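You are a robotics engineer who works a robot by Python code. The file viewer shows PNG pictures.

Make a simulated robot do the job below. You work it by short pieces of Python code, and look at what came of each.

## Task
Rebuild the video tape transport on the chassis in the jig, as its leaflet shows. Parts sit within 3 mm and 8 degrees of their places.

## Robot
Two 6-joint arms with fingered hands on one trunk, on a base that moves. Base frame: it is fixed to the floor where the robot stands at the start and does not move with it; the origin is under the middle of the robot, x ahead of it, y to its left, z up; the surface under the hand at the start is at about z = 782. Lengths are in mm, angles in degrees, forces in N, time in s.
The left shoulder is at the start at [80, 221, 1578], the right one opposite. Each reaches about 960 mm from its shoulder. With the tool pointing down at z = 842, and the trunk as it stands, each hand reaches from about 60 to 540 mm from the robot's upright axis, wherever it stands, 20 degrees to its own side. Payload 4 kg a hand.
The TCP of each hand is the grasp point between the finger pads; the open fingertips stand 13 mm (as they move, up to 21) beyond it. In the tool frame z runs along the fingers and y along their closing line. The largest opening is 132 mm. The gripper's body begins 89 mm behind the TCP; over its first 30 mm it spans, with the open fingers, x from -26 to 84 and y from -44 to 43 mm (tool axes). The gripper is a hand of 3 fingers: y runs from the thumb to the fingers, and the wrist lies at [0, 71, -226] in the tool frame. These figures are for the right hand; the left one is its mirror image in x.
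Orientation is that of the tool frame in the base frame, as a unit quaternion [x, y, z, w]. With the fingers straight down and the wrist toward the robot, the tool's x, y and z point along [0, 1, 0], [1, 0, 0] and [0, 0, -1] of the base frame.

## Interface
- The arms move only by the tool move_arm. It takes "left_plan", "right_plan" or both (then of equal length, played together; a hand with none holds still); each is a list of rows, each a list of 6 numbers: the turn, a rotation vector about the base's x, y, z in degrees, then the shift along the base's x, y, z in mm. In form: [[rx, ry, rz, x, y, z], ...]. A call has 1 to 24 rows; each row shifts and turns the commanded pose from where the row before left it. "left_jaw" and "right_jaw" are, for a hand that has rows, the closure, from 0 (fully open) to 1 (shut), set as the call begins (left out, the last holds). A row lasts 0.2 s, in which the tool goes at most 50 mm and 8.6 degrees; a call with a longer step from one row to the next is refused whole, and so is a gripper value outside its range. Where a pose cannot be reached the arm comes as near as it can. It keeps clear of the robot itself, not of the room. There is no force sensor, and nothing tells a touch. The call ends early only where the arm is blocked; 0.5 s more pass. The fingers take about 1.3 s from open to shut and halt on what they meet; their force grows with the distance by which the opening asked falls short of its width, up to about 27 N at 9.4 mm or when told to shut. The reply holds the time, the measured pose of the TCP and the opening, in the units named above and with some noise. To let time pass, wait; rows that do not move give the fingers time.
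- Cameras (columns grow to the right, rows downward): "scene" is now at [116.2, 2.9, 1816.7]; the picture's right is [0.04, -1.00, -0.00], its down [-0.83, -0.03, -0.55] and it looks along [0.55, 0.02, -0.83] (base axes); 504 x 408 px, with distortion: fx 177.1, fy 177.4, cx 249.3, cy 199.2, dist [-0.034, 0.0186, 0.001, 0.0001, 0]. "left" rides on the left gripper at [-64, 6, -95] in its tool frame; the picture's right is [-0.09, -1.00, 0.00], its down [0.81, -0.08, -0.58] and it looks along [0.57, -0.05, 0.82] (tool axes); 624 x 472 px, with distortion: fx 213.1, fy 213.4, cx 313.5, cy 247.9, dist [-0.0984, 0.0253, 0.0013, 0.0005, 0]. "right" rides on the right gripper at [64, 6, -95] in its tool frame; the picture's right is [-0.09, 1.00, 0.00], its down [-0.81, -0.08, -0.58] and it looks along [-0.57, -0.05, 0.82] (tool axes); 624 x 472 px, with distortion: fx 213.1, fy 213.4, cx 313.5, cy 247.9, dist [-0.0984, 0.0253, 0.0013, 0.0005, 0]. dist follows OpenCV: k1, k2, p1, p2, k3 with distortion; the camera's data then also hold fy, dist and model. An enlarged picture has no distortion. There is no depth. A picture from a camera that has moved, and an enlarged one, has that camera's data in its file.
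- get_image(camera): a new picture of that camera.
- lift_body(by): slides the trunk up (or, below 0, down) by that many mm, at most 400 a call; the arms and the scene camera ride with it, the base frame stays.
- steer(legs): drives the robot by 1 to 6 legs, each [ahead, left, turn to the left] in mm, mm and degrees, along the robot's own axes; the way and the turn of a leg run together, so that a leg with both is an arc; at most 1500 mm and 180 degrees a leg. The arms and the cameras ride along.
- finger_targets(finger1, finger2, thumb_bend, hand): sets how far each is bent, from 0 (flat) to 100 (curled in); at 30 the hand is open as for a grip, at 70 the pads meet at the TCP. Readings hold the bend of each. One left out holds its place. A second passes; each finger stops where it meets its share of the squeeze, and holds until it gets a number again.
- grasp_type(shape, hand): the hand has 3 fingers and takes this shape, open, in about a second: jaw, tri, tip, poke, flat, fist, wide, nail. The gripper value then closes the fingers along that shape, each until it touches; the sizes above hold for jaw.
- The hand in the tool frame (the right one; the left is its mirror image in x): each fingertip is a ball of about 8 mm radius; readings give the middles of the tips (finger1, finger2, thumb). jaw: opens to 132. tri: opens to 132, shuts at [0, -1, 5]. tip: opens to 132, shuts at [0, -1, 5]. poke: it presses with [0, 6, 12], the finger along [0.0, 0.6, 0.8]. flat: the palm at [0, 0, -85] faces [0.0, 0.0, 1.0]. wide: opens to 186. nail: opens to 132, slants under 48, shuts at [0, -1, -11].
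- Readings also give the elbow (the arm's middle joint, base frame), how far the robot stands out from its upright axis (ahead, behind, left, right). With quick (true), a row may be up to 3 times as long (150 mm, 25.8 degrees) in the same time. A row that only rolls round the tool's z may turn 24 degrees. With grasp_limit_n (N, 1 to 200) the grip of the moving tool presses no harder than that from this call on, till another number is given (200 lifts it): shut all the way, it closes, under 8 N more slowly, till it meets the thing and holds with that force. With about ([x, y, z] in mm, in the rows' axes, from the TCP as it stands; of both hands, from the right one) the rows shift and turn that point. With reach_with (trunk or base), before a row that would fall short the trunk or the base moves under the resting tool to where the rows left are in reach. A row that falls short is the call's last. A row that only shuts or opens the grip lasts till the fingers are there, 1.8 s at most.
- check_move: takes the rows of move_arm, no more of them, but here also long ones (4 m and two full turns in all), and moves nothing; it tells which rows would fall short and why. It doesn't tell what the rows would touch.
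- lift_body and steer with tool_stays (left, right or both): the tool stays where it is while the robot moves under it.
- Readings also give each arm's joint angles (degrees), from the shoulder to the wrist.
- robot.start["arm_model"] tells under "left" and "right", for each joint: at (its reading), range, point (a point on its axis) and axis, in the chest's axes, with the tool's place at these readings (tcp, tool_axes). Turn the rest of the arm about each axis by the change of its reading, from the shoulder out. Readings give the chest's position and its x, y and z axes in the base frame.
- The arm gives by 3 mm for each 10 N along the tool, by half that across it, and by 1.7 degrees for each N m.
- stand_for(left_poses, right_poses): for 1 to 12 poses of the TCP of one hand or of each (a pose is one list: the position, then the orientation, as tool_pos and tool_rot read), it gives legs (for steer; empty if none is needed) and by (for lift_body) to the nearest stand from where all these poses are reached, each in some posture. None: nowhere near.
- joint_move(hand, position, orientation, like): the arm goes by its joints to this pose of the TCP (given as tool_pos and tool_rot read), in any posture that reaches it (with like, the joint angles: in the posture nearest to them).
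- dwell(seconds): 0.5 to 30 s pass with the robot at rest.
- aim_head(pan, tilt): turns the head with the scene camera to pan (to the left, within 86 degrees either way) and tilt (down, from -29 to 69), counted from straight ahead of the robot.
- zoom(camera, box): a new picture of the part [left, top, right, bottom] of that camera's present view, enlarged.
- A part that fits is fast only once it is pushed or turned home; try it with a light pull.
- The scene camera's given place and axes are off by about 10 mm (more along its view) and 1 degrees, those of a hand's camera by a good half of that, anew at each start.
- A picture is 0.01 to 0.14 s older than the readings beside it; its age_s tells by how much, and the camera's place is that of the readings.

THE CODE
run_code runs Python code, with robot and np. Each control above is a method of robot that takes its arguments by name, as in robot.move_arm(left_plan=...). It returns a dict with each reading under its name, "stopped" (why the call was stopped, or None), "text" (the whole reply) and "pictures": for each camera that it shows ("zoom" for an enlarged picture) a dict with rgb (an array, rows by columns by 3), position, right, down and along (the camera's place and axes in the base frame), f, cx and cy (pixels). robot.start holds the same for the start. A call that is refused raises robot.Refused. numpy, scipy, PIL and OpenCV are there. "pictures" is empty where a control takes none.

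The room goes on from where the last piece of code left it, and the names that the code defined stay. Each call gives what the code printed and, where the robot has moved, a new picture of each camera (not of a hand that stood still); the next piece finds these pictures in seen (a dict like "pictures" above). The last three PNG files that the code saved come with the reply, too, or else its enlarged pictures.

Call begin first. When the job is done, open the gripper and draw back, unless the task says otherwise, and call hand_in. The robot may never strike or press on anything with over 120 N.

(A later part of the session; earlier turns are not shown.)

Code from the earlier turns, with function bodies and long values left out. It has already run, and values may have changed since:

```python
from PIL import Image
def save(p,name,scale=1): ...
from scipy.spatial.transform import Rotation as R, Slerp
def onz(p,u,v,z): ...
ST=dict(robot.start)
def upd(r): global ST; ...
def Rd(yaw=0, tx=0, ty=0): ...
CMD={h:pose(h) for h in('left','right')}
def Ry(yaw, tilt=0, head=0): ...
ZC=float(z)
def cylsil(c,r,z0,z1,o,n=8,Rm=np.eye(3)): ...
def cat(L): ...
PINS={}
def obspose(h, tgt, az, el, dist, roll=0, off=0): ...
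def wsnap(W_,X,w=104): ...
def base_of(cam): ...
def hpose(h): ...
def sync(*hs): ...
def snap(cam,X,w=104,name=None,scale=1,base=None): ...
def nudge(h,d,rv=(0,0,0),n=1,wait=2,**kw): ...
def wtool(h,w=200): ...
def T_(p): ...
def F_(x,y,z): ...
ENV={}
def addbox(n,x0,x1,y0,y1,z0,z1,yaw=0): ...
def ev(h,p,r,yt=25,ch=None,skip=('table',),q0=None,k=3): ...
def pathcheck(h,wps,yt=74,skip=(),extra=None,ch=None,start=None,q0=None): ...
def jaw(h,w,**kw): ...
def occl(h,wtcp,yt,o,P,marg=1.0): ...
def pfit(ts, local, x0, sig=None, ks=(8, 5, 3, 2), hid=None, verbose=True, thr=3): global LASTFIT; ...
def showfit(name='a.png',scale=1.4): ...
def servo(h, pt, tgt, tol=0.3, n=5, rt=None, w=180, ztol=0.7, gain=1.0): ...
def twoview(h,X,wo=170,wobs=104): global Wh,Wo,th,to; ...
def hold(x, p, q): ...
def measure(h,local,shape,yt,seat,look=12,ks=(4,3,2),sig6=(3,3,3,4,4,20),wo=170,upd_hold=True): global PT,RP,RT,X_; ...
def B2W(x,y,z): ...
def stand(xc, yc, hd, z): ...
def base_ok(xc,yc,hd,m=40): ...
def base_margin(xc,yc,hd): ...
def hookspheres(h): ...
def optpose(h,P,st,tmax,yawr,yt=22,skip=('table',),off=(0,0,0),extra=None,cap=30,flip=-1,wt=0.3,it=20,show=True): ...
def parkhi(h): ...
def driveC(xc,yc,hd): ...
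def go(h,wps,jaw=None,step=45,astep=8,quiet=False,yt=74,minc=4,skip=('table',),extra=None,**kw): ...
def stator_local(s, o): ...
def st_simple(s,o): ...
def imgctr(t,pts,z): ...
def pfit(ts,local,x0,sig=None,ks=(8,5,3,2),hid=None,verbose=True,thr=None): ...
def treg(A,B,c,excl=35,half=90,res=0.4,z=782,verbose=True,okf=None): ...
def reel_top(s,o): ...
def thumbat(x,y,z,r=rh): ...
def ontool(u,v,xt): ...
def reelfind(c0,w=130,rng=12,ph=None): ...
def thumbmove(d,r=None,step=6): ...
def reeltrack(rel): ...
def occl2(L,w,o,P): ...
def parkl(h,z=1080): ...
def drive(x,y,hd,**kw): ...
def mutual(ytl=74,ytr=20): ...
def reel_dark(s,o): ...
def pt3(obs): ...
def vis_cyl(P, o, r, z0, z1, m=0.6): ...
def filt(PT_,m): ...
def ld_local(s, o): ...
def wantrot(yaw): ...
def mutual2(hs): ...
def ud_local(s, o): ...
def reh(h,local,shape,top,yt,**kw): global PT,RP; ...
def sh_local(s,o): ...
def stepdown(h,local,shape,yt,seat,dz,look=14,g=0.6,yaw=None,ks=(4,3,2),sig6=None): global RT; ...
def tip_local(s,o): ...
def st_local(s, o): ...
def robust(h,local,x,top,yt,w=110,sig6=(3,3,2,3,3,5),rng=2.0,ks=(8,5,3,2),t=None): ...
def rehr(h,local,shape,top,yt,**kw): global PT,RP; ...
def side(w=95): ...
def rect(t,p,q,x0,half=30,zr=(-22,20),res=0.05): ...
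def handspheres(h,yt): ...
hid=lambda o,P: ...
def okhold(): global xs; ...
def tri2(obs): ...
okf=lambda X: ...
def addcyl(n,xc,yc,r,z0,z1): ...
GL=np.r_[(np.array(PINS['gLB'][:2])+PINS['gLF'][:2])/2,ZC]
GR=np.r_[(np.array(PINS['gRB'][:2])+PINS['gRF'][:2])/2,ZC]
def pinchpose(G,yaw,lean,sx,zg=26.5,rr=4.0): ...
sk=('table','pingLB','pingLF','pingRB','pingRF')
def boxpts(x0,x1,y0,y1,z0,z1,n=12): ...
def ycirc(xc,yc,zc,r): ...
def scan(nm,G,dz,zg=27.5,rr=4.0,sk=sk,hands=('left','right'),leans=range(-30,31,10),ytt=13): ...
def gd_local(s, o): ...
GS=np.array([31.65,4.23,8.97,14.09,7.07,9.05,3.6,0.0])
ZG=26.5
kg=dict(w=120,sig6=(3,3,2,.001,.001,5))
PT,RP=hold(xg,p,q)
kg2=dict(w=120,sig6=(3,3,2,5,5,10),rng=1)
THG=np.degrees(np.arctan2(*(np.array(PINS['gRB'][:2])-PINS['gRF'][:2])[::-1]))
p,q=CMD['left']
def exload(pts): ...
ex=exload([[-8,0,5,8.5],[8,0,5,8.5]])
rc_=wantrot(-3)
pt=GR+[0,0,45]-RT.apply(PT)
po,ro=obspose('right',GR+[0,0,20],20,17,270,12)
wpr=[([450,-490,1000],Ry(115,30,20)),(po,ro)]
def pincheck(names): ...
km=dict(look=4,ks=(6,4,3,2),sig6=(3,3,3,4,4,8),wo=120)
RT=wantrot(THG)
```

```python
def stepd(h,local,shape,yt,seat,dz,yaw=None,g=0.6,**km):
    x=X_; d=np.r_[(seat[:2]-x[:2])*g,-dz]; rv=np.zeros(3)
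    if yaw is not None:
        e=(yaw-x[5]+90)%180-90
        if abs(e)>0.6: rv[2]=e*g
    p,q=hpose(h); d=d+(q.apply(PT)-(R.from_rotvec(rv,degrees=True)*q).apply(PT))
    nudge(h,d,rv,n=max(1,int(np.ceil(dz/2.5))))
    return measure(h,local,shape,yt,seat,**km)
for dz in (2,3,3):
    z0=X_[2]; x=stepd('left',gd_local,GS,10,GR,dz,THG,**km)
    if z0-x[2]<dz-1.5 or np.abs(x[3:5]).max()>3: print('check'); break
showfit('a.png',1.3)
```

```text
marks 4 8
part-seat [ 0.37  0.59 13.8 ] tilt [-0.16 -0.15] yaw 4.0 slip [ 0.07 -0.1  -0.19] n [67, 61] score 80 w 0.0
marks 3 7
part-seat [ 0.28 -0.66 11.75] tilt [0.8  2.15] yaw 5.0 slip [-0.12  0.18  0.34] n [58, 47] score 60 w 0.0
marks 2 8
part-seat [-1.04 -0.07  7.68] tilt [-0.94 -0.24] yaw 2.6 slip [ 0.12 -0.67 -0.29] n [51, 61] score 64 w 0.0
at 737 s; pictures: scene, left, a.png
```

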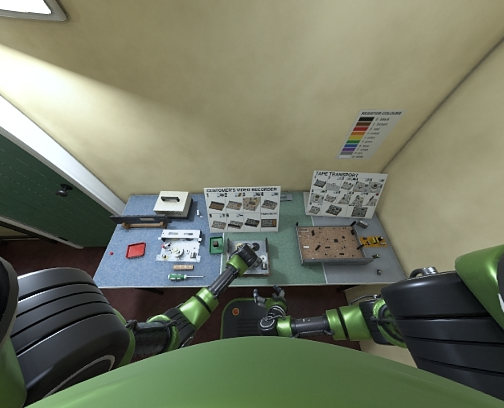

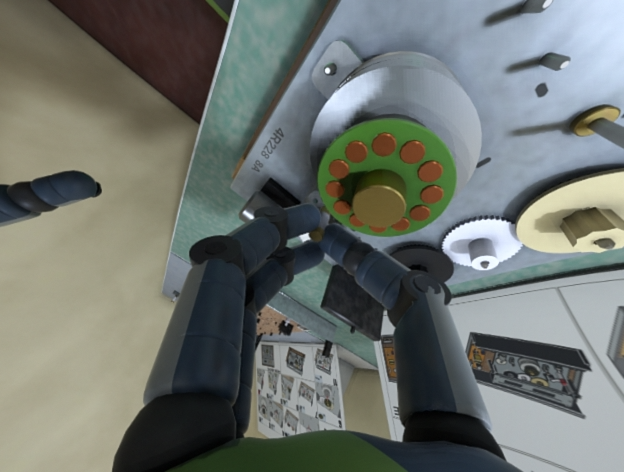

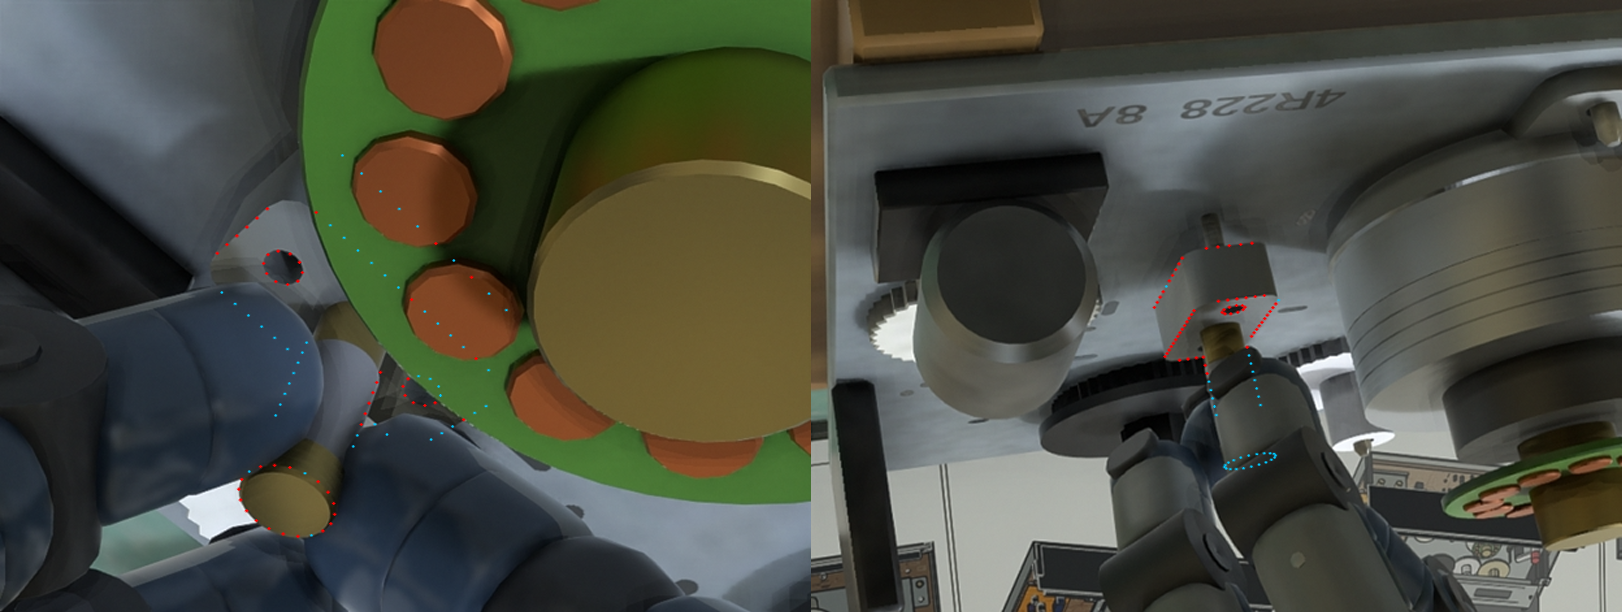

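```python
nudge('left',np.array([0.3,0,-3.5]),n=2)
Wo=wtool('right',130); z1=wsnap(Wo,GR+[0,0,18],70)
jaw('left',11)
upd(robot.dwell(seconds=0.7))
z2=wsnap(Wo,GR+[0,0,18],70)
def up(z): return np.clip(255*(z['rgb']/255.)**0.7,0,255).astype(np.uint8)[::-1,::-1]
Image.fromarray(np.hstack([up(z1),up(z2)])).save('a.png')
```

```text
ask 11 w 10.6 [[-11.5, 13.2, 4.7], [11.7, 12.8, 5.2], [0.5, -14.3, 4.4]]
at 740 s; pictures: scene, left, a.png
```

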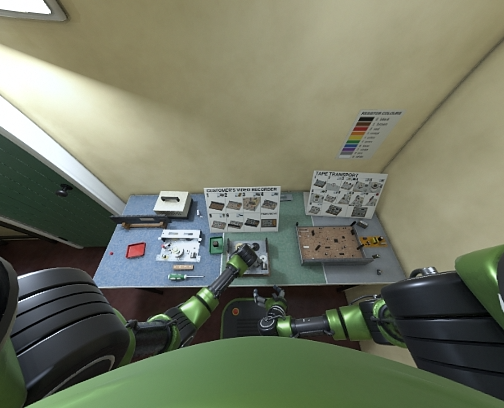

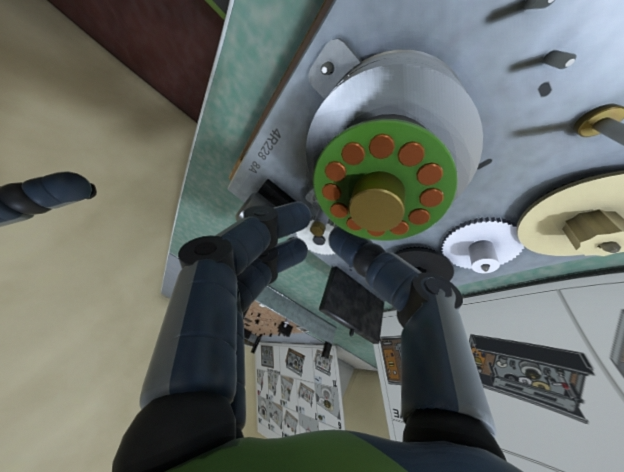

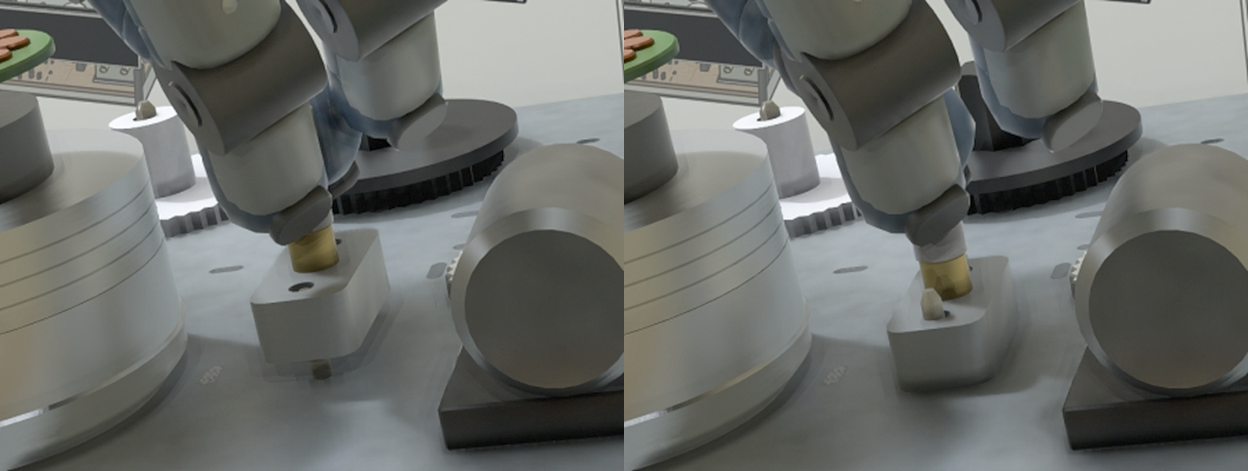

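```python
nudge('left',np.array([0,0,16.]),n=3); nudge('left',np.array([0,0,35.]),n=2)
p,q=twoview('left',GR+[0,0,14],110,90)
x=pfit([th,to],gd_local,np.r_[GR,0,0,THG,GS],[3,3,3,4,4,10]+[.001]*8,(6,4,3,2),lambda o,P:occl('left',Wh['wtcp'],14,o,P,0),False); print(x[:3]-GR,x[3:6]); XGR=x.copy(); showfit('a.png',1.3)
addbox('gR',-101,-72.6,-59.7,-45.3,ZC,ZC+13); addbox('gRroll',-91,-82.5,-56.8,-48.2,ZC,ZC+32)
sync()
go('right',[wpr[0],parkl('right')],yt=50)
go('left',[(CMD['left'][0]+[0,0,50],None),([520,-100,1050],Rd(-120)),parkl('left')],yt=14)
for k in('vcr','vcrfront','wallR','s2base'): print(k,T_(ENV[k][0]),ENV[k][2])
```

```text
marks 12 9
[ 0.45 -0.15 -0.02] [0.11 0.   5.46]
right at [ 554.44 -583.77 1082.67] err [-2.28 -2.24  2.67] [ 0.02 -0.01 -0.13] w 80.2 q [6, -28, 0, 137, -35, -81, -115] t 745.5
   clearance (81.4, 'jig', 'finger')
left at [ 510.63   15.48 1082.59] err [-0.06 -1.22  2.59] [0.1  0.17 0.06] w 10.9 q [2, -28, 0, 136, -37, -83, -113] t 749.1
   clearance (43.3, 'stat3', 'finger')
vcr [  22.5 -478.   804. ] [117.5 182.   22. ]
vcrfront [ -99.  -479.   833.5] [  9.  186.   51.5]
wallR [-750. -950. 1250.] [1250.   50. 1250.]
s2base [ 297.63 -600.37  783.5 ] [ 96.  211.    1.5]
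at 749 s; pictures: scene, right, left, a.png
```

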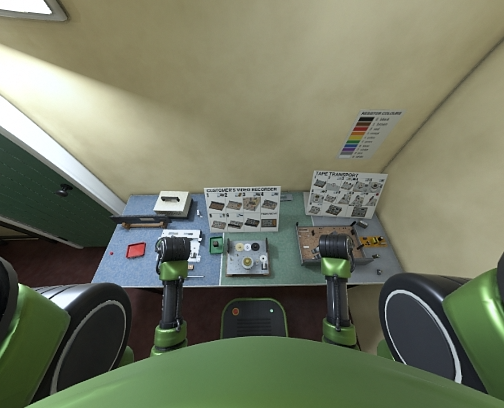

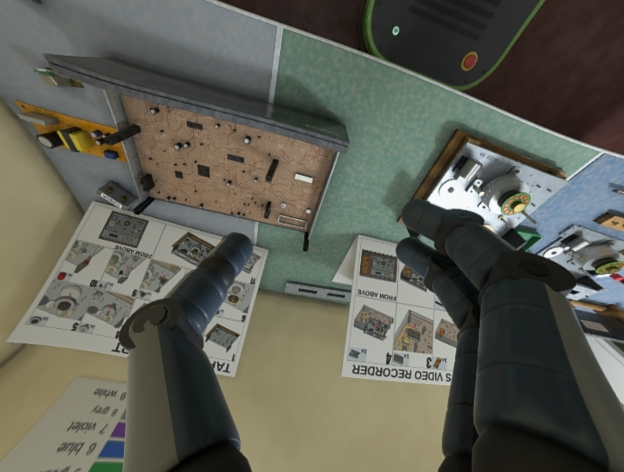

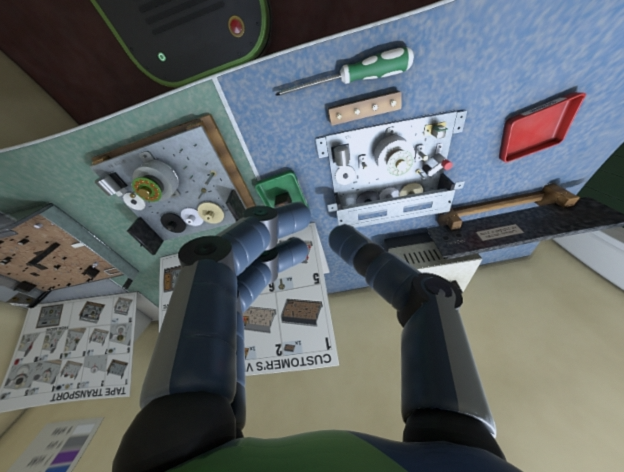

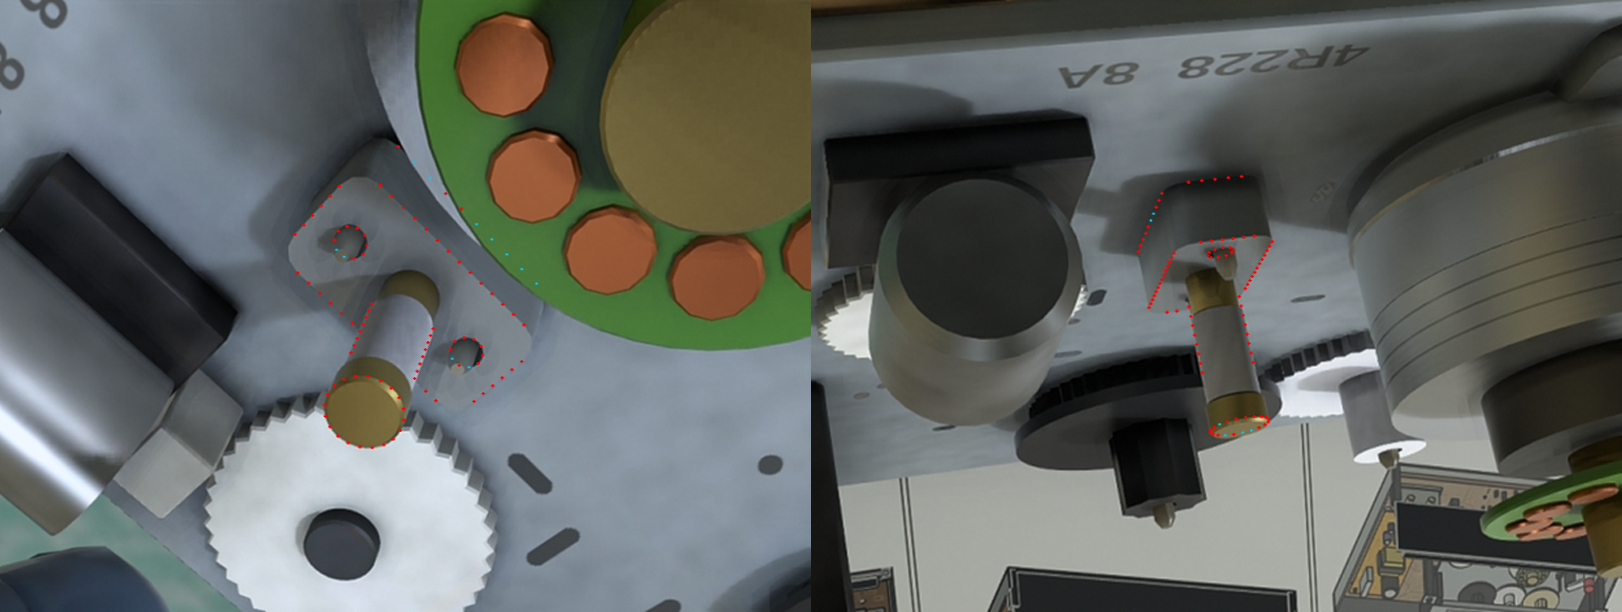

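```python
print({k:v for k,v in ST.items() if 'stand' in k or 'elbow' in k})
print(base_margin(-440,-380,0))
driveC(-440,-380,0)
c=base_of('right'); 
t=snap('right',F_(-40,-745,790),300); save(t,'a.png',1.5)
t=snap('scene',F_(0,-740,790),80); save(t,'b.png',1.6)
```

```text
{'left_elbow': [119.3, -93.5, 1225.3], 'right_elbow': [149.1, -514.7, 1228.0], 'stands out': [365.0, 290.0, 354.0, 383.0]}
184.35272592460575
base [226.1, -648.6, 3.5] t 751.7 L [ 545.92 -335.01 1082.08] R [ 580.55 -934.1  1083.94]
at 752 s; pictures: scene, right, left, a.png, b.png
```

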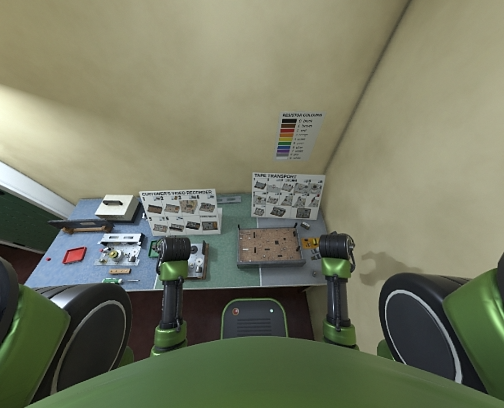

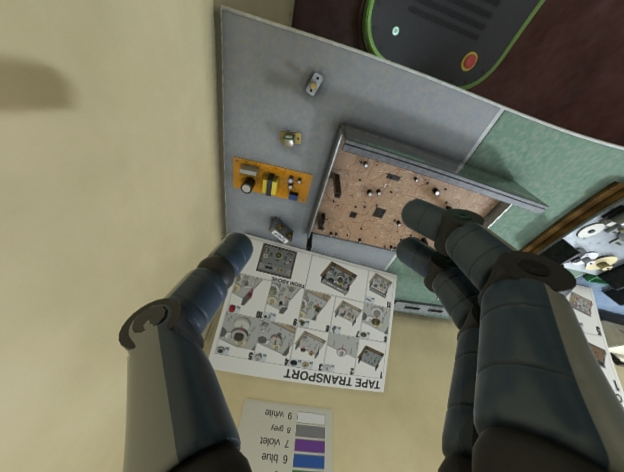

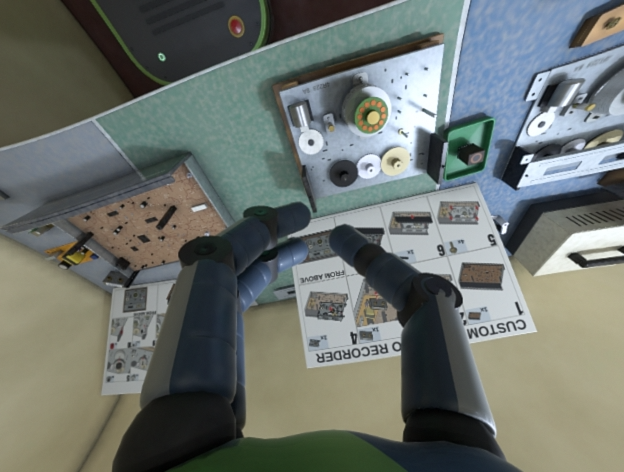

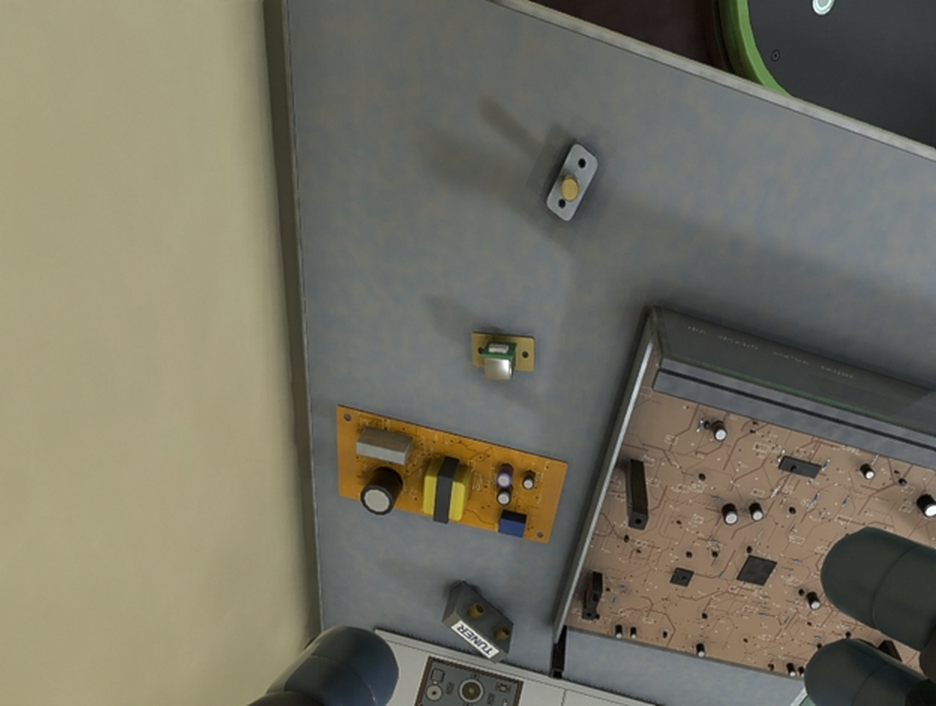

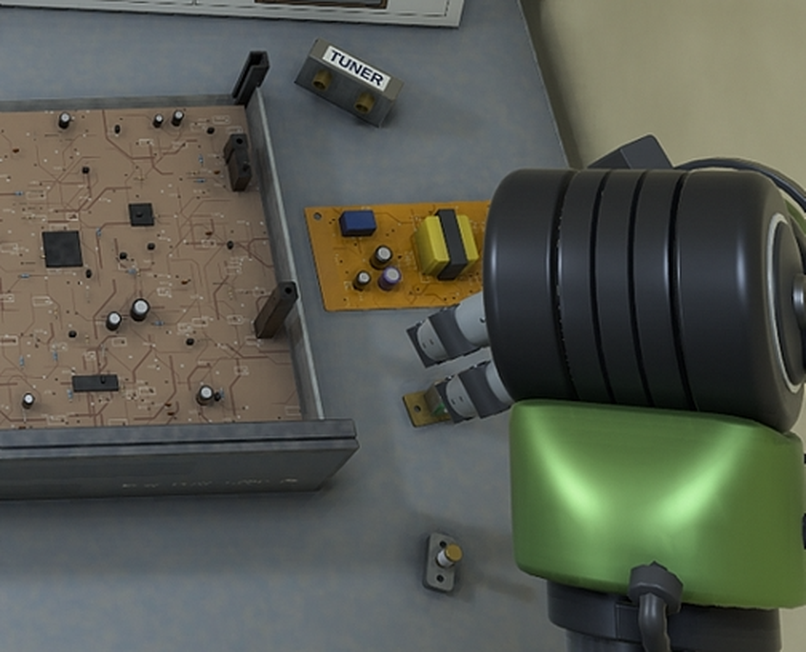

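```python
t=snap('right',F_(-40,-745,790),300); gv1=t
def oz(u,v,z): return T_(onz(t,u/1.5,v/1.5,z))
print('guide holes',oz(582,163,791),oz(562,204,791),'top',oz(569,188,813.6))
print('head holes',oz(481,351,785),oz(525,355,785),'top',oz(498,367,806))
print('board',oz(338,405,784),oz(568,462,784),oz(550,544,784),oz(339,494,784))
print('panel',oz(651,307,783),oz(654,390,885),oz(660,370,885),'side',oz(566,625,826))
print('table edge',oz(290,100,782),oz(318,600,782))
```

```text
guide holes [-150.46 -709.05  791.  ] [-133.03 -714.69  791.  ] top [-142.35 -712.47  813.6 ]
head holes [ -54.07 -744.98  785.  ] [ -58.48 -719.54  785.  ] top [ -55.24 -732.41  806.  ]
board [   0.38 -828.42  784.  ] [  -0.82 -679.38  784.  ] [  64.15 -677.09  784.  ] [  63.83 -829.32  784.  ]
panel [ -99.91 -656.23  783.  ] [ -91.06 -657.71  885.  ] [ -99.63 -658.01  885.  ] side [ 101.84 -653.78  826.  ]
table edge [-138.2  -847.53  782.  ] [ 168.42 -849.25  782.  ]
at 752 s; pictures: 2723_zoom.png
```

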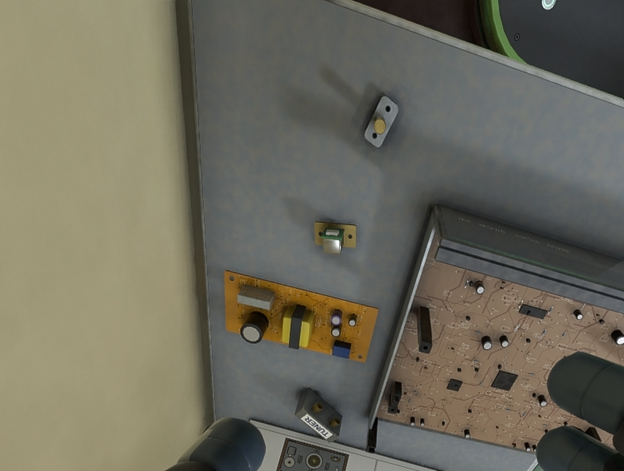

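```python
addbox('pboard',-2,66,-831,-676,782,812); addbox('head',-66,-46,-752,-713,782,812); addbox('guide2',-157,-127,-723,-701,782,814)
G2=F_(-141.8,-711.9,782)
for yaw in(135,142,150):
    for lean in(-10,0,10):
        p,r,g=pinchpose(G2,yaw,lean,1,26.5); print(yaw,lean,ev('right',p,r,16,skip=('guide2','table')),ev('right',p+[0,0,120],r,16,skip=('guide2','table'),k=1))
for yaw in(145,155,162):
    for lean in(-10,0,10):
        p,r,g=pinchpose(GL+[0,0,4],yaw,lean,1,26.5); print('place',yaw,lean,ev('right',p,r,13,stand(-440,30,0,1578),skip=sk,k=2))
```

```text
135 -10 ([28, -21, 0, 87, -9, -32, -151], [(29.8, 'vcrfront', 'finger'), (39.4, 'head', 'finger'), (43.4, 'vcr', 'finger')]) ([29, -27, 0, 113, -6, -51, -155], [(52.0, 'vcrfront', 'finger')])
135 0 ([17, -21, 0, 87, -34, -37, -126], [(28.5, 'vcrfront', 'palm'), (39.8, 'head', 'finger'), (43.2, 'vcr', 'finger')]) ([17, -28, 0, 112, -25, -53, -139], [(48.8, 'vcrfront', 'finger')])
135 10 ([5, -20, 0, 84, -51, -46, -110], [(14.4, 'vcrfront', 'palm'), (39.4, 'head', 'finger'), (43.5, 'vcr', 'finger')]) ([6, -27, 0, 110, -40, -60, -127], [(46.0, 'vcrfront', 'finger')])
142 -10 ([30, -21, 0, 87, 0, -32, -166], [(32.1, 'vcrfront', 'finger'), (36.0, 'head', 'finger'), (45.8, 'vcr', 'finger')]) ([30, -27, 0, 113, 0, -51, -166], [(53.5, 'vcrfront', 'finger')])
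142 0 ([19, -22, 0, 87, -28, -32, -138], [(29.5, 'vcrfront', 'palm'), (37.1, 'head', 'finger'), (45.6, 'vcr', 'finger')]) ([19, -28, 0, 113, -19, -50, -150], [(50.3, 'vcrfront', 'finger')])
142 10 ([7, -21, 0, 85, -50, -40, -116], [(16.8, 'vcrfront', 'palm'), (37.5, 'head', 'finger'), (45.9, 'vcr', 'finger')]) ([7, -28, 0, 111, -37, -54, -134], [(47.7, 'vcrfront', 'finger')])
150 -10 None None
150 0 ([21, -22, 0, 87, -17, -28, -155], [(30.9, 'vcrfront', 'palm'), (34.7, 'head', 'finger'), (48.6, 'vcr', 'finger')]) ([21, -29, 0, 113, -11, -47, -163], [(52.4, 'vcrfront', 'finger')])
150 10 ([9, -22, 0, 85, -46, -33, -126], [(17.2, 'vcrfront', 'palm'), (35.9, 'head', 'finger'), (48.9, 'vcr', 'finger')]) ([9, -30, 0, 112, -32, -48, -144], [(49.8, 'vcrfront', 'finger')])
place 145 -10 ([-49, -4, 0, 80, -36, -70, -79], [(9.1, 'armP', 'finger'), (9.9, 'drum2', 'finger')])
place 145 0 ([-52, 2, 0, 73, -40, -79, -80], [(8.9, 'armP', 'finger'), (11.6, 'drum2', 'finger')])
place 145 10 ([-55, 9, 0, 62, -43, -86, -81], [(9.3, 'armP', 'finger'), (12.2, 'capstan', 'finger')])
place 155 -10 ([-48, -5, 0, 81, -35, -64, -88], [(10.2, 'capstan', 'finger'), (12.0, 'armP', 'finger')])
place 155 0 ([-52, 0, 0, 75, -40, -73, -88], [(10.1, 'capstan', 'finger'), (11.8, 'armP', 'finger')])
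place 155 10 ([-56, 6, 0, 66, -45, -80, -87], [(10.0, 'capstan', 'finger'), (12.1, 'armP', 'finger')])
place 162 -10 ([-47, -6, 0, 81, -33, -60, -96], [(8.5, 'capstan', 'finger'), (11.9, 'drum3', 'finger')])
place 162 0 ([-52, -1, 0, 76, -40, -69, -93], [(8.8, 'capstan', 'finger'), (11.8, 'drum3', 'finger')])
place 162 10 ([-56, 4, 0, 68, -46, -76, -92], [(9.1, 'capstan', 'finger'), (11.7, 'drum3', 'finger')])
at 752 s; pictures: none, as the robot has not moved
```

```python
HC=F_(-56.3,-732.3,795)
def hviews(): return snap('right',HC,200),snap('right',HC,105)
HV=[(gv1,snap('right',HC,105))]
pg,rg,gg=pinchpose(G2,141,0,1,26.5)
wl=[(pg+[30,0,170],rg)]
print(pathcheck('right',wl,50,()))
go('right',wl,yt=50,skip=()); HV.append(hviews())
go('right',[(pg+[0,0,50],rg)],yt=50,skip=(),minc=8); HV.append(hviews())
Image.fromarray(np.hstack([v[1]['rgb'] for v in HV])).save('b.png')
xg,p,q,pt=robust('right',gd_local,np.r_[G2,0,0,-14,GS],ZG,48,w=130,rng=2.5,sig6=(4,4,2,.001,.001,5)); showfit('a.png',1.3)
```

```text
[((89.1, 'vcrfront', 'finger'), 14)]
right at [ 582.03 -961.42  981.35] err [ 1.44 -3.02 -1.58] [ 0.27  0.13 -0.16] w 80.2 q [18, -25, 0, 119, -18, -60, -151] t 753.1
   clearance (89.1, 'vcrfront', 'finger')
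right at [ 551.28 -961.88  861.09] err [ 0.69 -3.48 -1.84] [ 0.31  0.11 -0.2 ] w 80.2 q [20, -26, 0, 99, -23, -39, -144] t 754.4
   clearance (41.8, 'vcrfront', 'finger')
 x [ 547.12 -963.73  782.7     0.     -0.    -14.39] top in tool [ 3.59  0.68 51.96] n 98 score 71 w 80.2
at 754 s; pictures: scene, right, b.png, a.png
```

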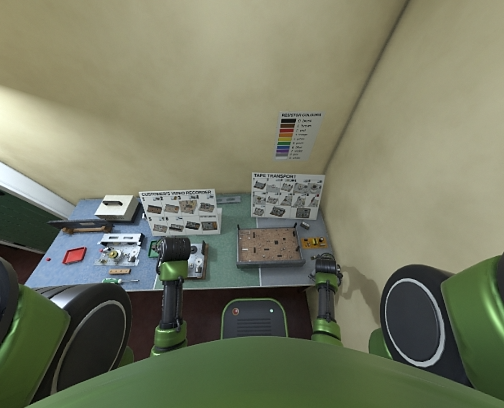

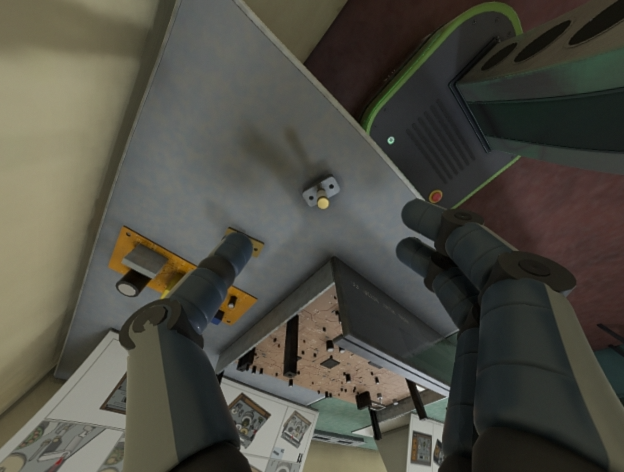

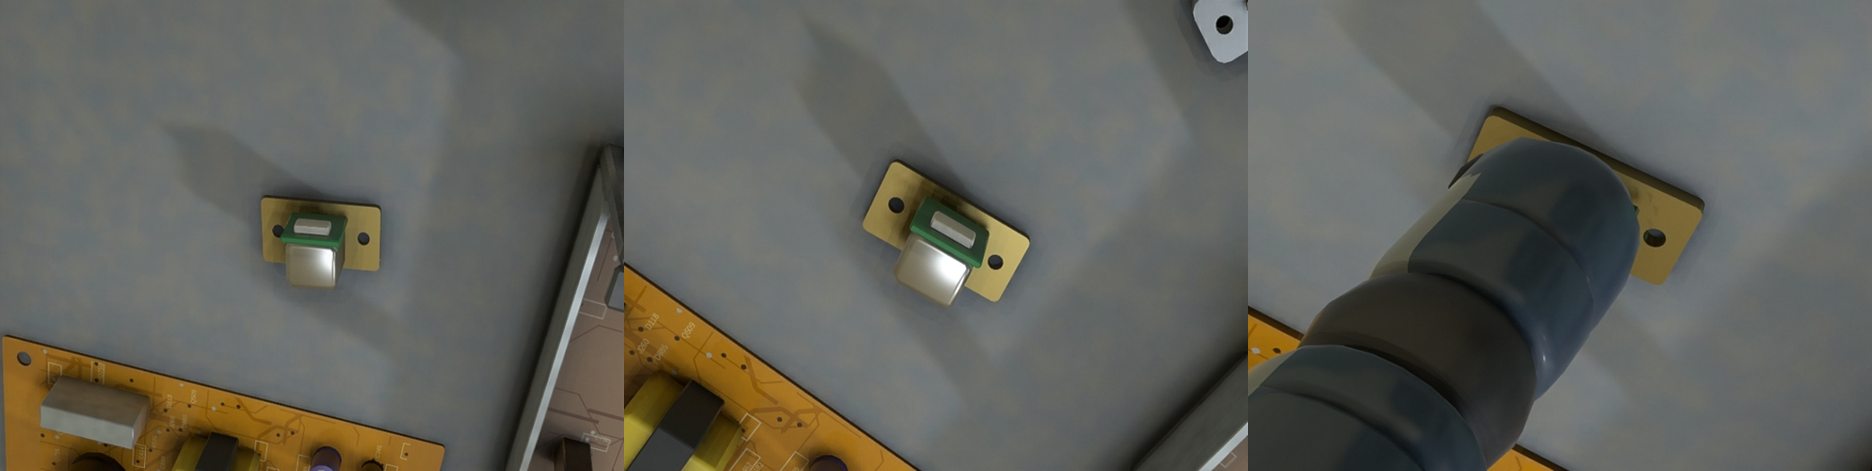

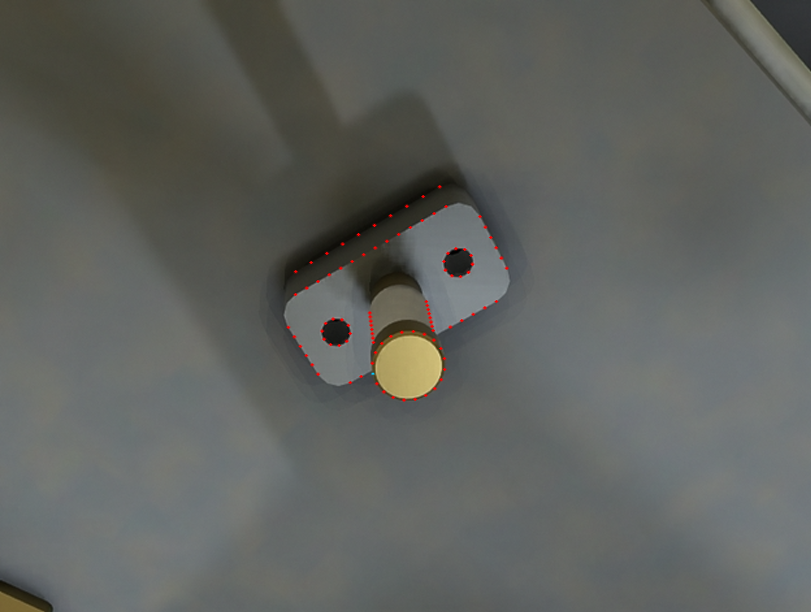

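```python
jaw('right',14,grasp_limit_n=5)
HV[2]=hviews()
def pinch_down(h,local,xg,zg,gg,kg,yt=15,hs=(24,10)):
    for hh in hs:
        xg,p,q,pt=robust(h,local,xg,zg,yt,**kg)
        d=pt+[0,0,hh]-q.apply(gg)-p; print('d',d); nudge(h,d,n=max(1,int(np.linalg.norm(d)/7)))
    xg,p,q,pt=robust(h,local,xg,zg,yt,**kg)
    d=pt-q.apply(gg)-p
    if np.hypot(*d[:2])>1.8: nudge(h,np.r_[d[:2]*0.7,0]); xg,p,q,pt=robust(h,local,xg,zg,yt,**kg)
    for i in range(4):
        d=pt-q.apply(gg)-p
        if i and np.hypot(*d[:2])<0.45 and abs(d[2])<0.8: break
        if i: d*=0.6
        print('d',d); nudge(h,d,n=max(1,int(np.linalg.norm(d)/5)))
        xg,p,q,pt=robust(h,local,xg,zg,yt,**kg)
    return xg
xg=pinch_down('right',gd_local,xg,ZG,gg,kg); showfit('a.png',1.2); print(gg); save(HV[2][1],'b.png',1.2)
```

```text
ask 14 w 14.2 [[11.9, 14.0, 4.4], [-12.2, 14.1, 4.9], [0.1, -12.9, 3.9]]
 x [ 547.18 -963.8   782.89    0.     -0.    -14.39] top in tool [ 3.16  0.29 51.64] n 96 score 63 w 14.2
d [  0.25   3.04 -23.14]
 x [ 546.04 -964.08  783.01    0.     -0.    -14.36] top in tool [ 6.42 -1.38 29.4 ] n 99 score 67 w 12.8
d [  0.07  -0.75 -14.92]
 x [ 545.89 -963.88  781.56    0.     -0.    -14.32] top in tool [ 5.77 -0.45 13.93] n 94 score 65 w 12.8
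d [ 0.17  0.2  -9.44]
 x [ 546.26 -963.78  782.91    0.     -0.    -14.35] top in tool [ 5.96 -0.23  4.39] n 87 score 57 w 12.8
[ 6.12 -0.2   4.5 ]
at 759 s; pictures: scene, right, a.png, b.png
```

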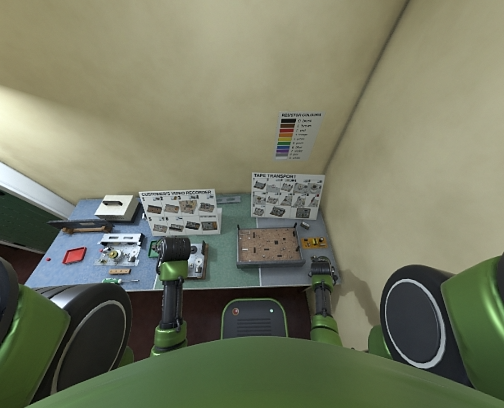

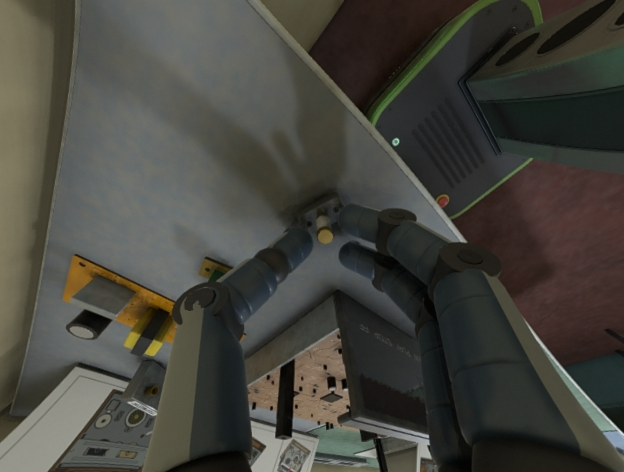

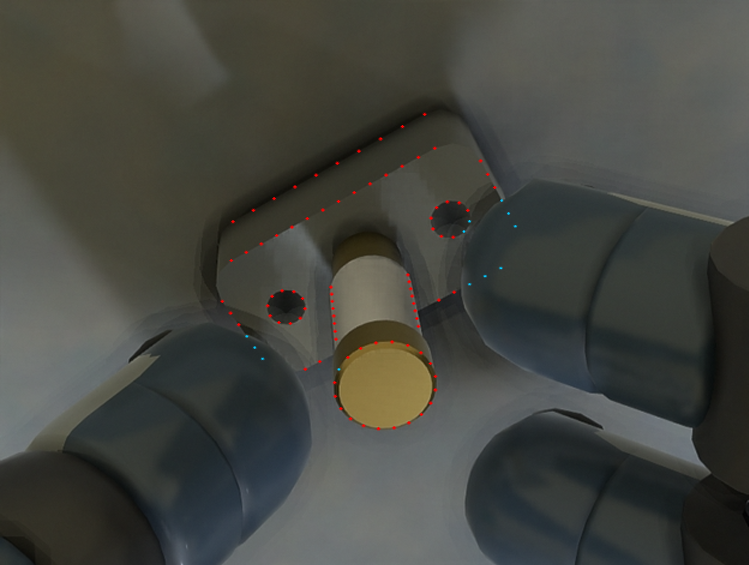

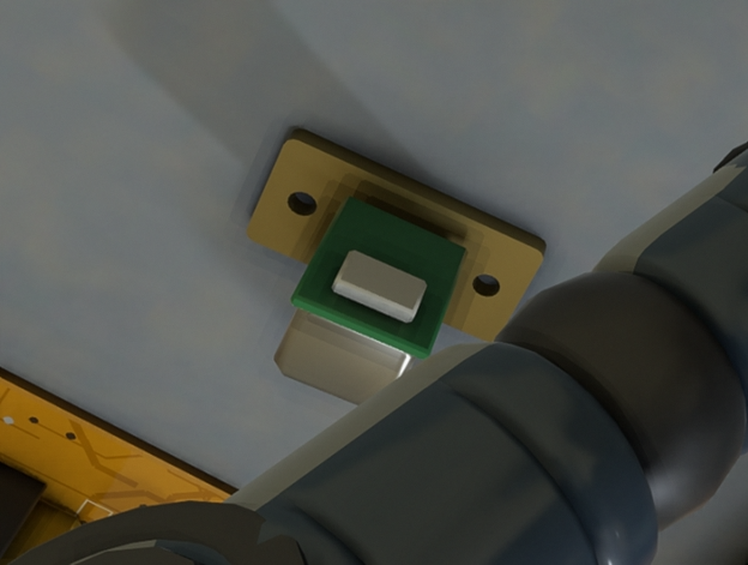

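```python
jaw('right',8)
xg,p,q,pt=robust('right',gd_local,xg,ZG,11.5,w=120,sig6=(3,3,2,4,4,10),rng=1)
jaw('right',0,grasp_limit_n=5)
xg,p,q,pt=robust('right',gd_local,xg,ZG,10,w=120,sig6=(3,3,2,5,5,15),rng=1.5); PT,RP=hold(xg,p,q); showfit('b.png',1.1)
nudge('right',np.array([0,0,6.]),n=2)
xg=rehr('right',gd_local,GS,ZG,10,**kg2)
rows=[[0,0,0,0,0,8],[0,0,0,0,0,-8],[0,0,0,0,0,0]]*6
upd(robot.move_arm(right_plan=rows)); xg=rehr('right',gd_local,GS,ZG,10,**kg2); print(ST['time_s'],ST['right_fingertips']); showfit('a.png',1.1)
THL=np.degrees(np.arctan2(*(np.array(PINS['gLB'][:2])-PINS['gLF'][:2])[::-1])); print(THL)
RT=wantrot(THL)
for dz in(10,4,0): print(dz,ev('right',GL+[0,0,dz]-RT.apply(PT),RT,13,stand(-440,30,0,1578),skip=sk))
```

```text
ask 8 w 9.8 [[11.4, 10.2, 4.2], [-12.2, 8.8, 3.8], [0.3, -9.8, 2.2]]
 x [ 545.81 -963.3   782.45    0.17    0.28  -13.51] top in tool [5.86 0.35 4.97] n 64 score 42 w 9.8
ask 0 w 8.4 [[11.4, 10.2, 4.2], [-12.3, 7.7, 4.5], [-0.7, -9.1, 1.8]]
 x [ 545.87 -962.91  781.86   -0.      0.07  -11.23] top in tool [5.52 0.51 5.56] n 58 score 43 w 8.4
 x [ 546.48 -962.47  788.43   -0.63   -2.2    -8.91] top in tool [5.27 0.37 6.11] n 50 score 29 w 8.1
 x [ 546.01 -962.44  788.78   -0.23   -1.55   -9.  ] top in tool [6.22 0.47 4.59] n 51 score 29 w 7.7
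766.1 [[11.4, 10.2, 4.2], [-12.3, 7.7, 4.5], [0.0, -9.2, 2.6]]
4.0295165631326215
10 ([-51, 0, 0, 76, -38, -75, -89], [(11.2, 'armP', 'finger'), (12.8, 'capstan', 'finger'), (13.9, 'drum3', 'finger')])
4 ([-51, 1, 0, 74, -39, -74, -89], [(9.4, 'capstan', 'finger'), (11.2, 'armP', 'finger'), (13.6, 'drum3', 'finger')])
0 ([-51, 1, 0, 73, -39, -73, -88], [(7.7, 'capstan', 'finger'), (11.2, 'armP', 'finger'), (13.1, 'pinarmF', 'finger')])
at 766 s; pictures: scene, right, b.png, a.png
```

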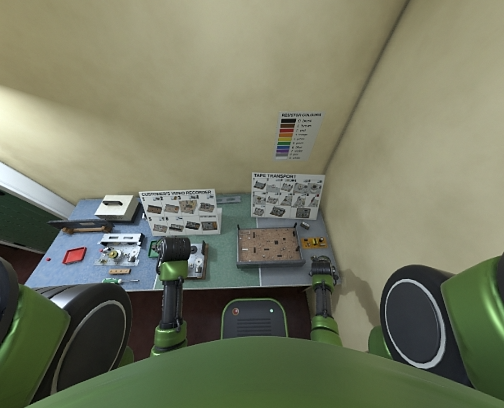

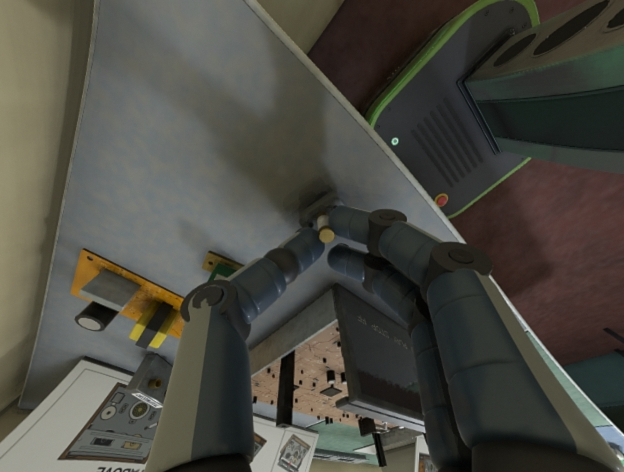

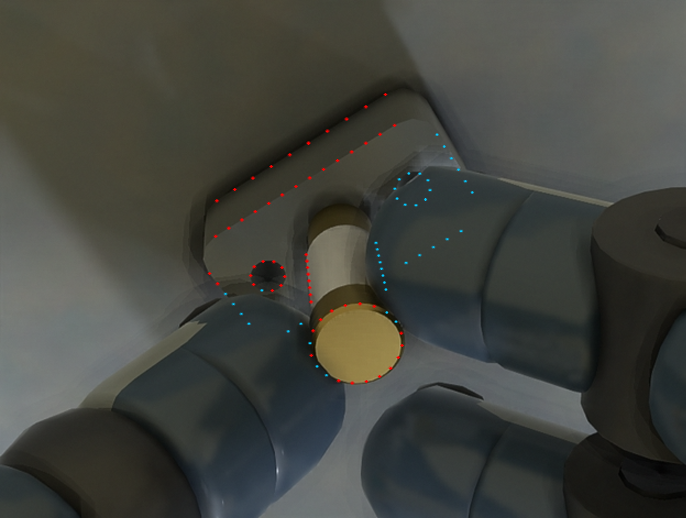

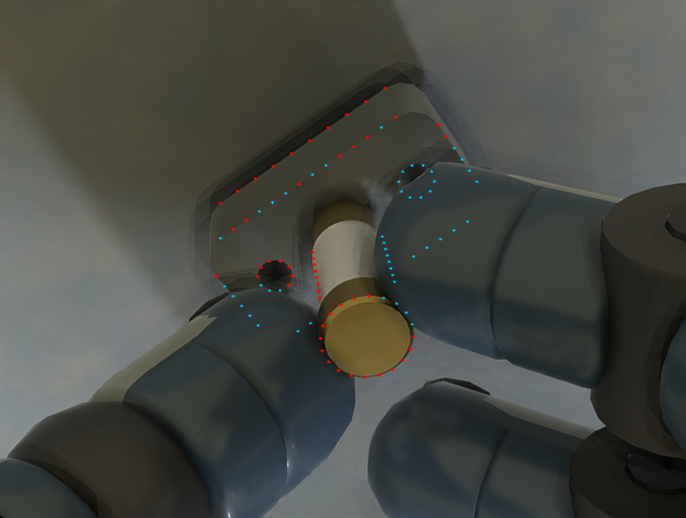

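```python
ENV.pop('guide2',None); sync('right'); p,q=CMD['right']
ex=exload([[-8,0,5,8.5],[8,0,5,8.5]])
go('right',[([p[0],p[1],965],None),(B2W(410,-150,965),None)],yt=10,step=22,astep=3,extra=ex,skip=(),minc=0)
xg=rehr('right',gd_local,GS,ZG,10,**kg2)
driveC(-440,30,0); xg=rehr('right',gd_local,GS,ZG,10,**kg2); showfit('a.png',1.1)
RT=wantrot(THL); pt=GL+[0,0,45]-RT.apply(PT)
for az in(-15,-25,-40,-60):
  for el in(17,):
    for roll in(-10,-25):
        po,ro=obspose('left',GL+[0,0,20],az,el,270,roll); e=ev('left',po,ro,50)
        if e: print(az,el,roll,e[0],e[1][0],round(mutual2([('right',pt,RT,12),('left',po,ro,50)])),round(mutual2([('right',pt-[0,0,40],RT,12),('left',po,ro,50)])))
```

```text
right at [ 550.63 -959.25  901.88] err [ -93.86 -185.66  -63.12] [-0.02 -0.03 -0.1 ] w 7.7 q [19, -28, 0, 108, -21, -46, -147] t 767.5
   clearance (19.2, 'table', 'load')
Traceback (most recent call last):
  File "code229", line 3, in <module>
    go('right',[([p[0],p[1],965],None),(B2W(410,-150,965),None)],yt=10,step=22,astep=3,extra=ex,skip=(),minc=0)
    ~~^^^^^^^^^^^^^^^^^^^^^^^^^^^^^^^^^^^^^^^^^^^^^^^^^^^^^^^^^^^^^^^^^^^^^^^^^^^^^^^^^^^^^^^^^^^^^^^^^^^^^^^^^
  File "code93", line 9, in go
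    if e>8: sync(h); raise RuntimeError('fell short by %.0f'%e)
                     ^^^^^^^^^^^^^^^^^^^^^^^^^^^^^^^^^^^^^^^^^^
RuntimeError: fell short by 217
at 767 s; pictures: scene, right
```

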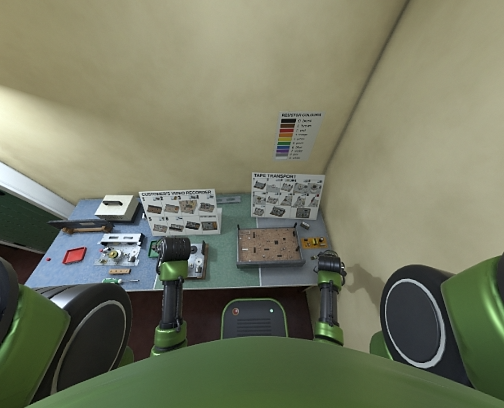

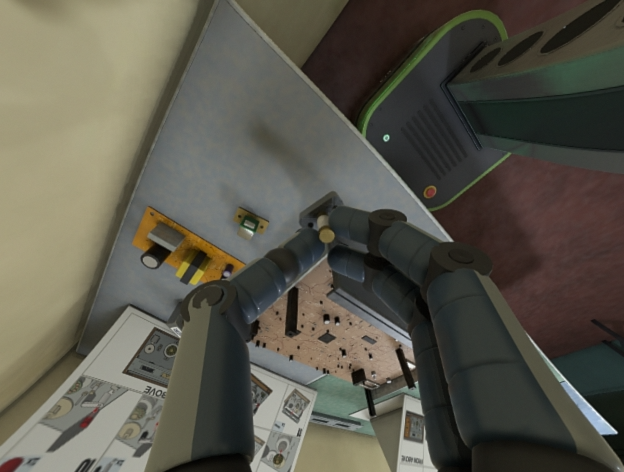

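```python
print(ST.get('stopped')); print(ST['text'][:900])
for rows in ([[0,0,0,0,0,60]],[[0,0,0,30,0,60]],[[0,0,0,50,0,63],[0,0,0,45,185,0]]):
    print(rows,robot.check_move(right_plan=rows)['text'][:400])
```

```text
None
time_s: 767.5
left_tool_pos: [547.2, -337.2, 1082.2]
left_tool_rot: [0.986, -0.144, 0.084, -0.019]
left_gripper_width: 10.9
left_shape: jaw
left_bend: [66.0, 67.0, 66.0]
left_fingertips: [[-11.7, 14.2, 4.9], [11.7, 12.8, 5.2], [0.5, -14.3, 4.4]]
left_joint angles: [2.0, -27.7, 0.0, 136.3, -36.7, -83.0, -112.6]
left_elbow: [152.8, -440.4, 1225.8]
right_tool_pos: [550.0, -960.4, 902.6]
right_tool_rot: [-0.43, 0.903, 0.01, -0.01]
right_gripper_width: 7.7
right_shape: jaw
right_bend: [69.0, 70.0, 68.0]
right_fingertips: [[11.4, 10.2, 4.2], [-12.3, 7.7, 4.5], [0.0, -9.2, 2.6]]
right_joint angles: [19.4, -27.8, 0.0, 107.6, -20.7, -45.6, -146.9]
right_elbow: [183.2, -830.6, 1227.3]
right hand out of reach, approached as far as the arm can: row 5 (row 5: the arm would meet the robot's body; short by 20.0 mm and 0.0 degrees)
right joints allow a turn about the tool's z of: [110.0, 0.0]
trunk trav
[[0, 0, 0, 0, 0, 60]] right hand would fall short: row 1 (row 1: the arm would meet the robot's body; short by 60.0 mm and 0.0 degrees; no clear posture reaches the last pose from here; it does with the base -71.0 mm ahead and 71.0 to the left; it does with the tool turned by [-9.0, -12.0, 0.0] degrees about the base axes; with reach_with the robot looks for a place from which the rows are in reach)
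right fingertips at
[[0, 0, 0, 30, 0, 60]] every row is in reach
right fingertips at the last pose, as now bent (base frame): [[564.0, -963.0, 959.0], [581.0, -946.0, 959.0], [587.0, -966.0, 959.0]]
[[0, 0, 0, 50, 0, 63], [0, 0, 0, 45, 185, 0]] every row is in reach
right fingertips at the last pose, as now bent (base frame): [[629.0, -778.0, 962.0], [646.0, -761.0, 962.0], [652.0, -781.0, 962.0]]
at 767 s; pictures: scene
```

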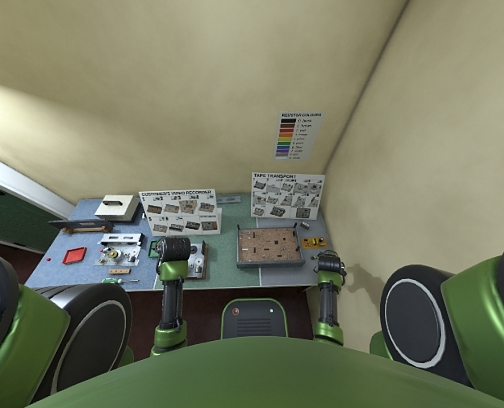

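```python
sync('right'); p,q=CMD['right']
go('right',[(p+[50,0,63],None),(B2W(410,-150,965),None)],yt=10,step=22,astep=3,extra=ex,skip=(),minc=0)
xg=rehr('right',gd_local,GS,ZG,10,**kg2)
driveC(-440,30,0); xg=rehr('right',gd_local,GS,ZG,10,**kg2); showfit('a.png',1.1)
RT=wantrot(THL); pt=GL+[0,0,45]-RT.apply(PT)
for az in(-15,-25,-40,-60):
  for el in(17,):
    for roll in(-10,-25):
        po,ro=obspose('left',GL+[0,0,20],az,el,270,roll); e=ev('left',po,ro,50)
        if e: print(az,el,roll,e[0],e[1][0],round(mutual2([('right',pt,RT,12),('left',po,ro,50)])),round(mutual2([('right',pt-[0,0,40],RT,12),('left',po,ro,50)])))
```

```text
right at [ 644.75 -771.73  965.4 ] err [0.26 1.86 0.4 ] [ 0.14 -0.01  0.12] w 7.7 q [-23, -12, 0, 106, -35, -79, -113] t 771.0
   clearance (33.1, 'vcrfront', 'finger')
 x [ 641.18 -776.34  934.48   -0.03   -1.8    -8.86] top in tool [6.3 0.4 4.5] n 57 score 42 w 7.7
base [200.6, -248.9, 3.4] t 773.8 L [ 522.53   64.76 1082.94] R [ 619.02 -371.71  964.19]
 x [ 615.35 -376.54  932.84   -0.76   -1.03   -8.82] top in tool [6.04 0.24 4.92] n 57 score 39 w 7.7
-15 17 -10 [-94, -30, 0, 96, -38, -96, 6] (64.5, 'jig', 'finger') 98 89
-15 17 -25 [-88, -35, 0, 99, -35, -82, 13] (59.3, 'jig', 'finger') 90 84
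-25 17 -10 [-88, -37, 0, 98, -45, -84, -2] (63.5, 'jig', 'finger') 96 86
-25 17 -25 [-71, -40, 0, 101, -43, -64, -4] (56.8, 'jig', 'finger') 87 81
-40 17 -10 [-35, -42, 0, 100, -62, -33, -38] (52.7, 'driver', 'finger') 95 85
-40 17 -25 [-1, -41, 0, 101, 1, -22, -111] (42.5, 'driver', 'finger') 86 80
-60 17 -10 [24, -33, 0, 97, 53, -35, 160] (56.0, 'driver', 'finger') 92 83
at 774 s; pictures: scene, right, left, a.png
```

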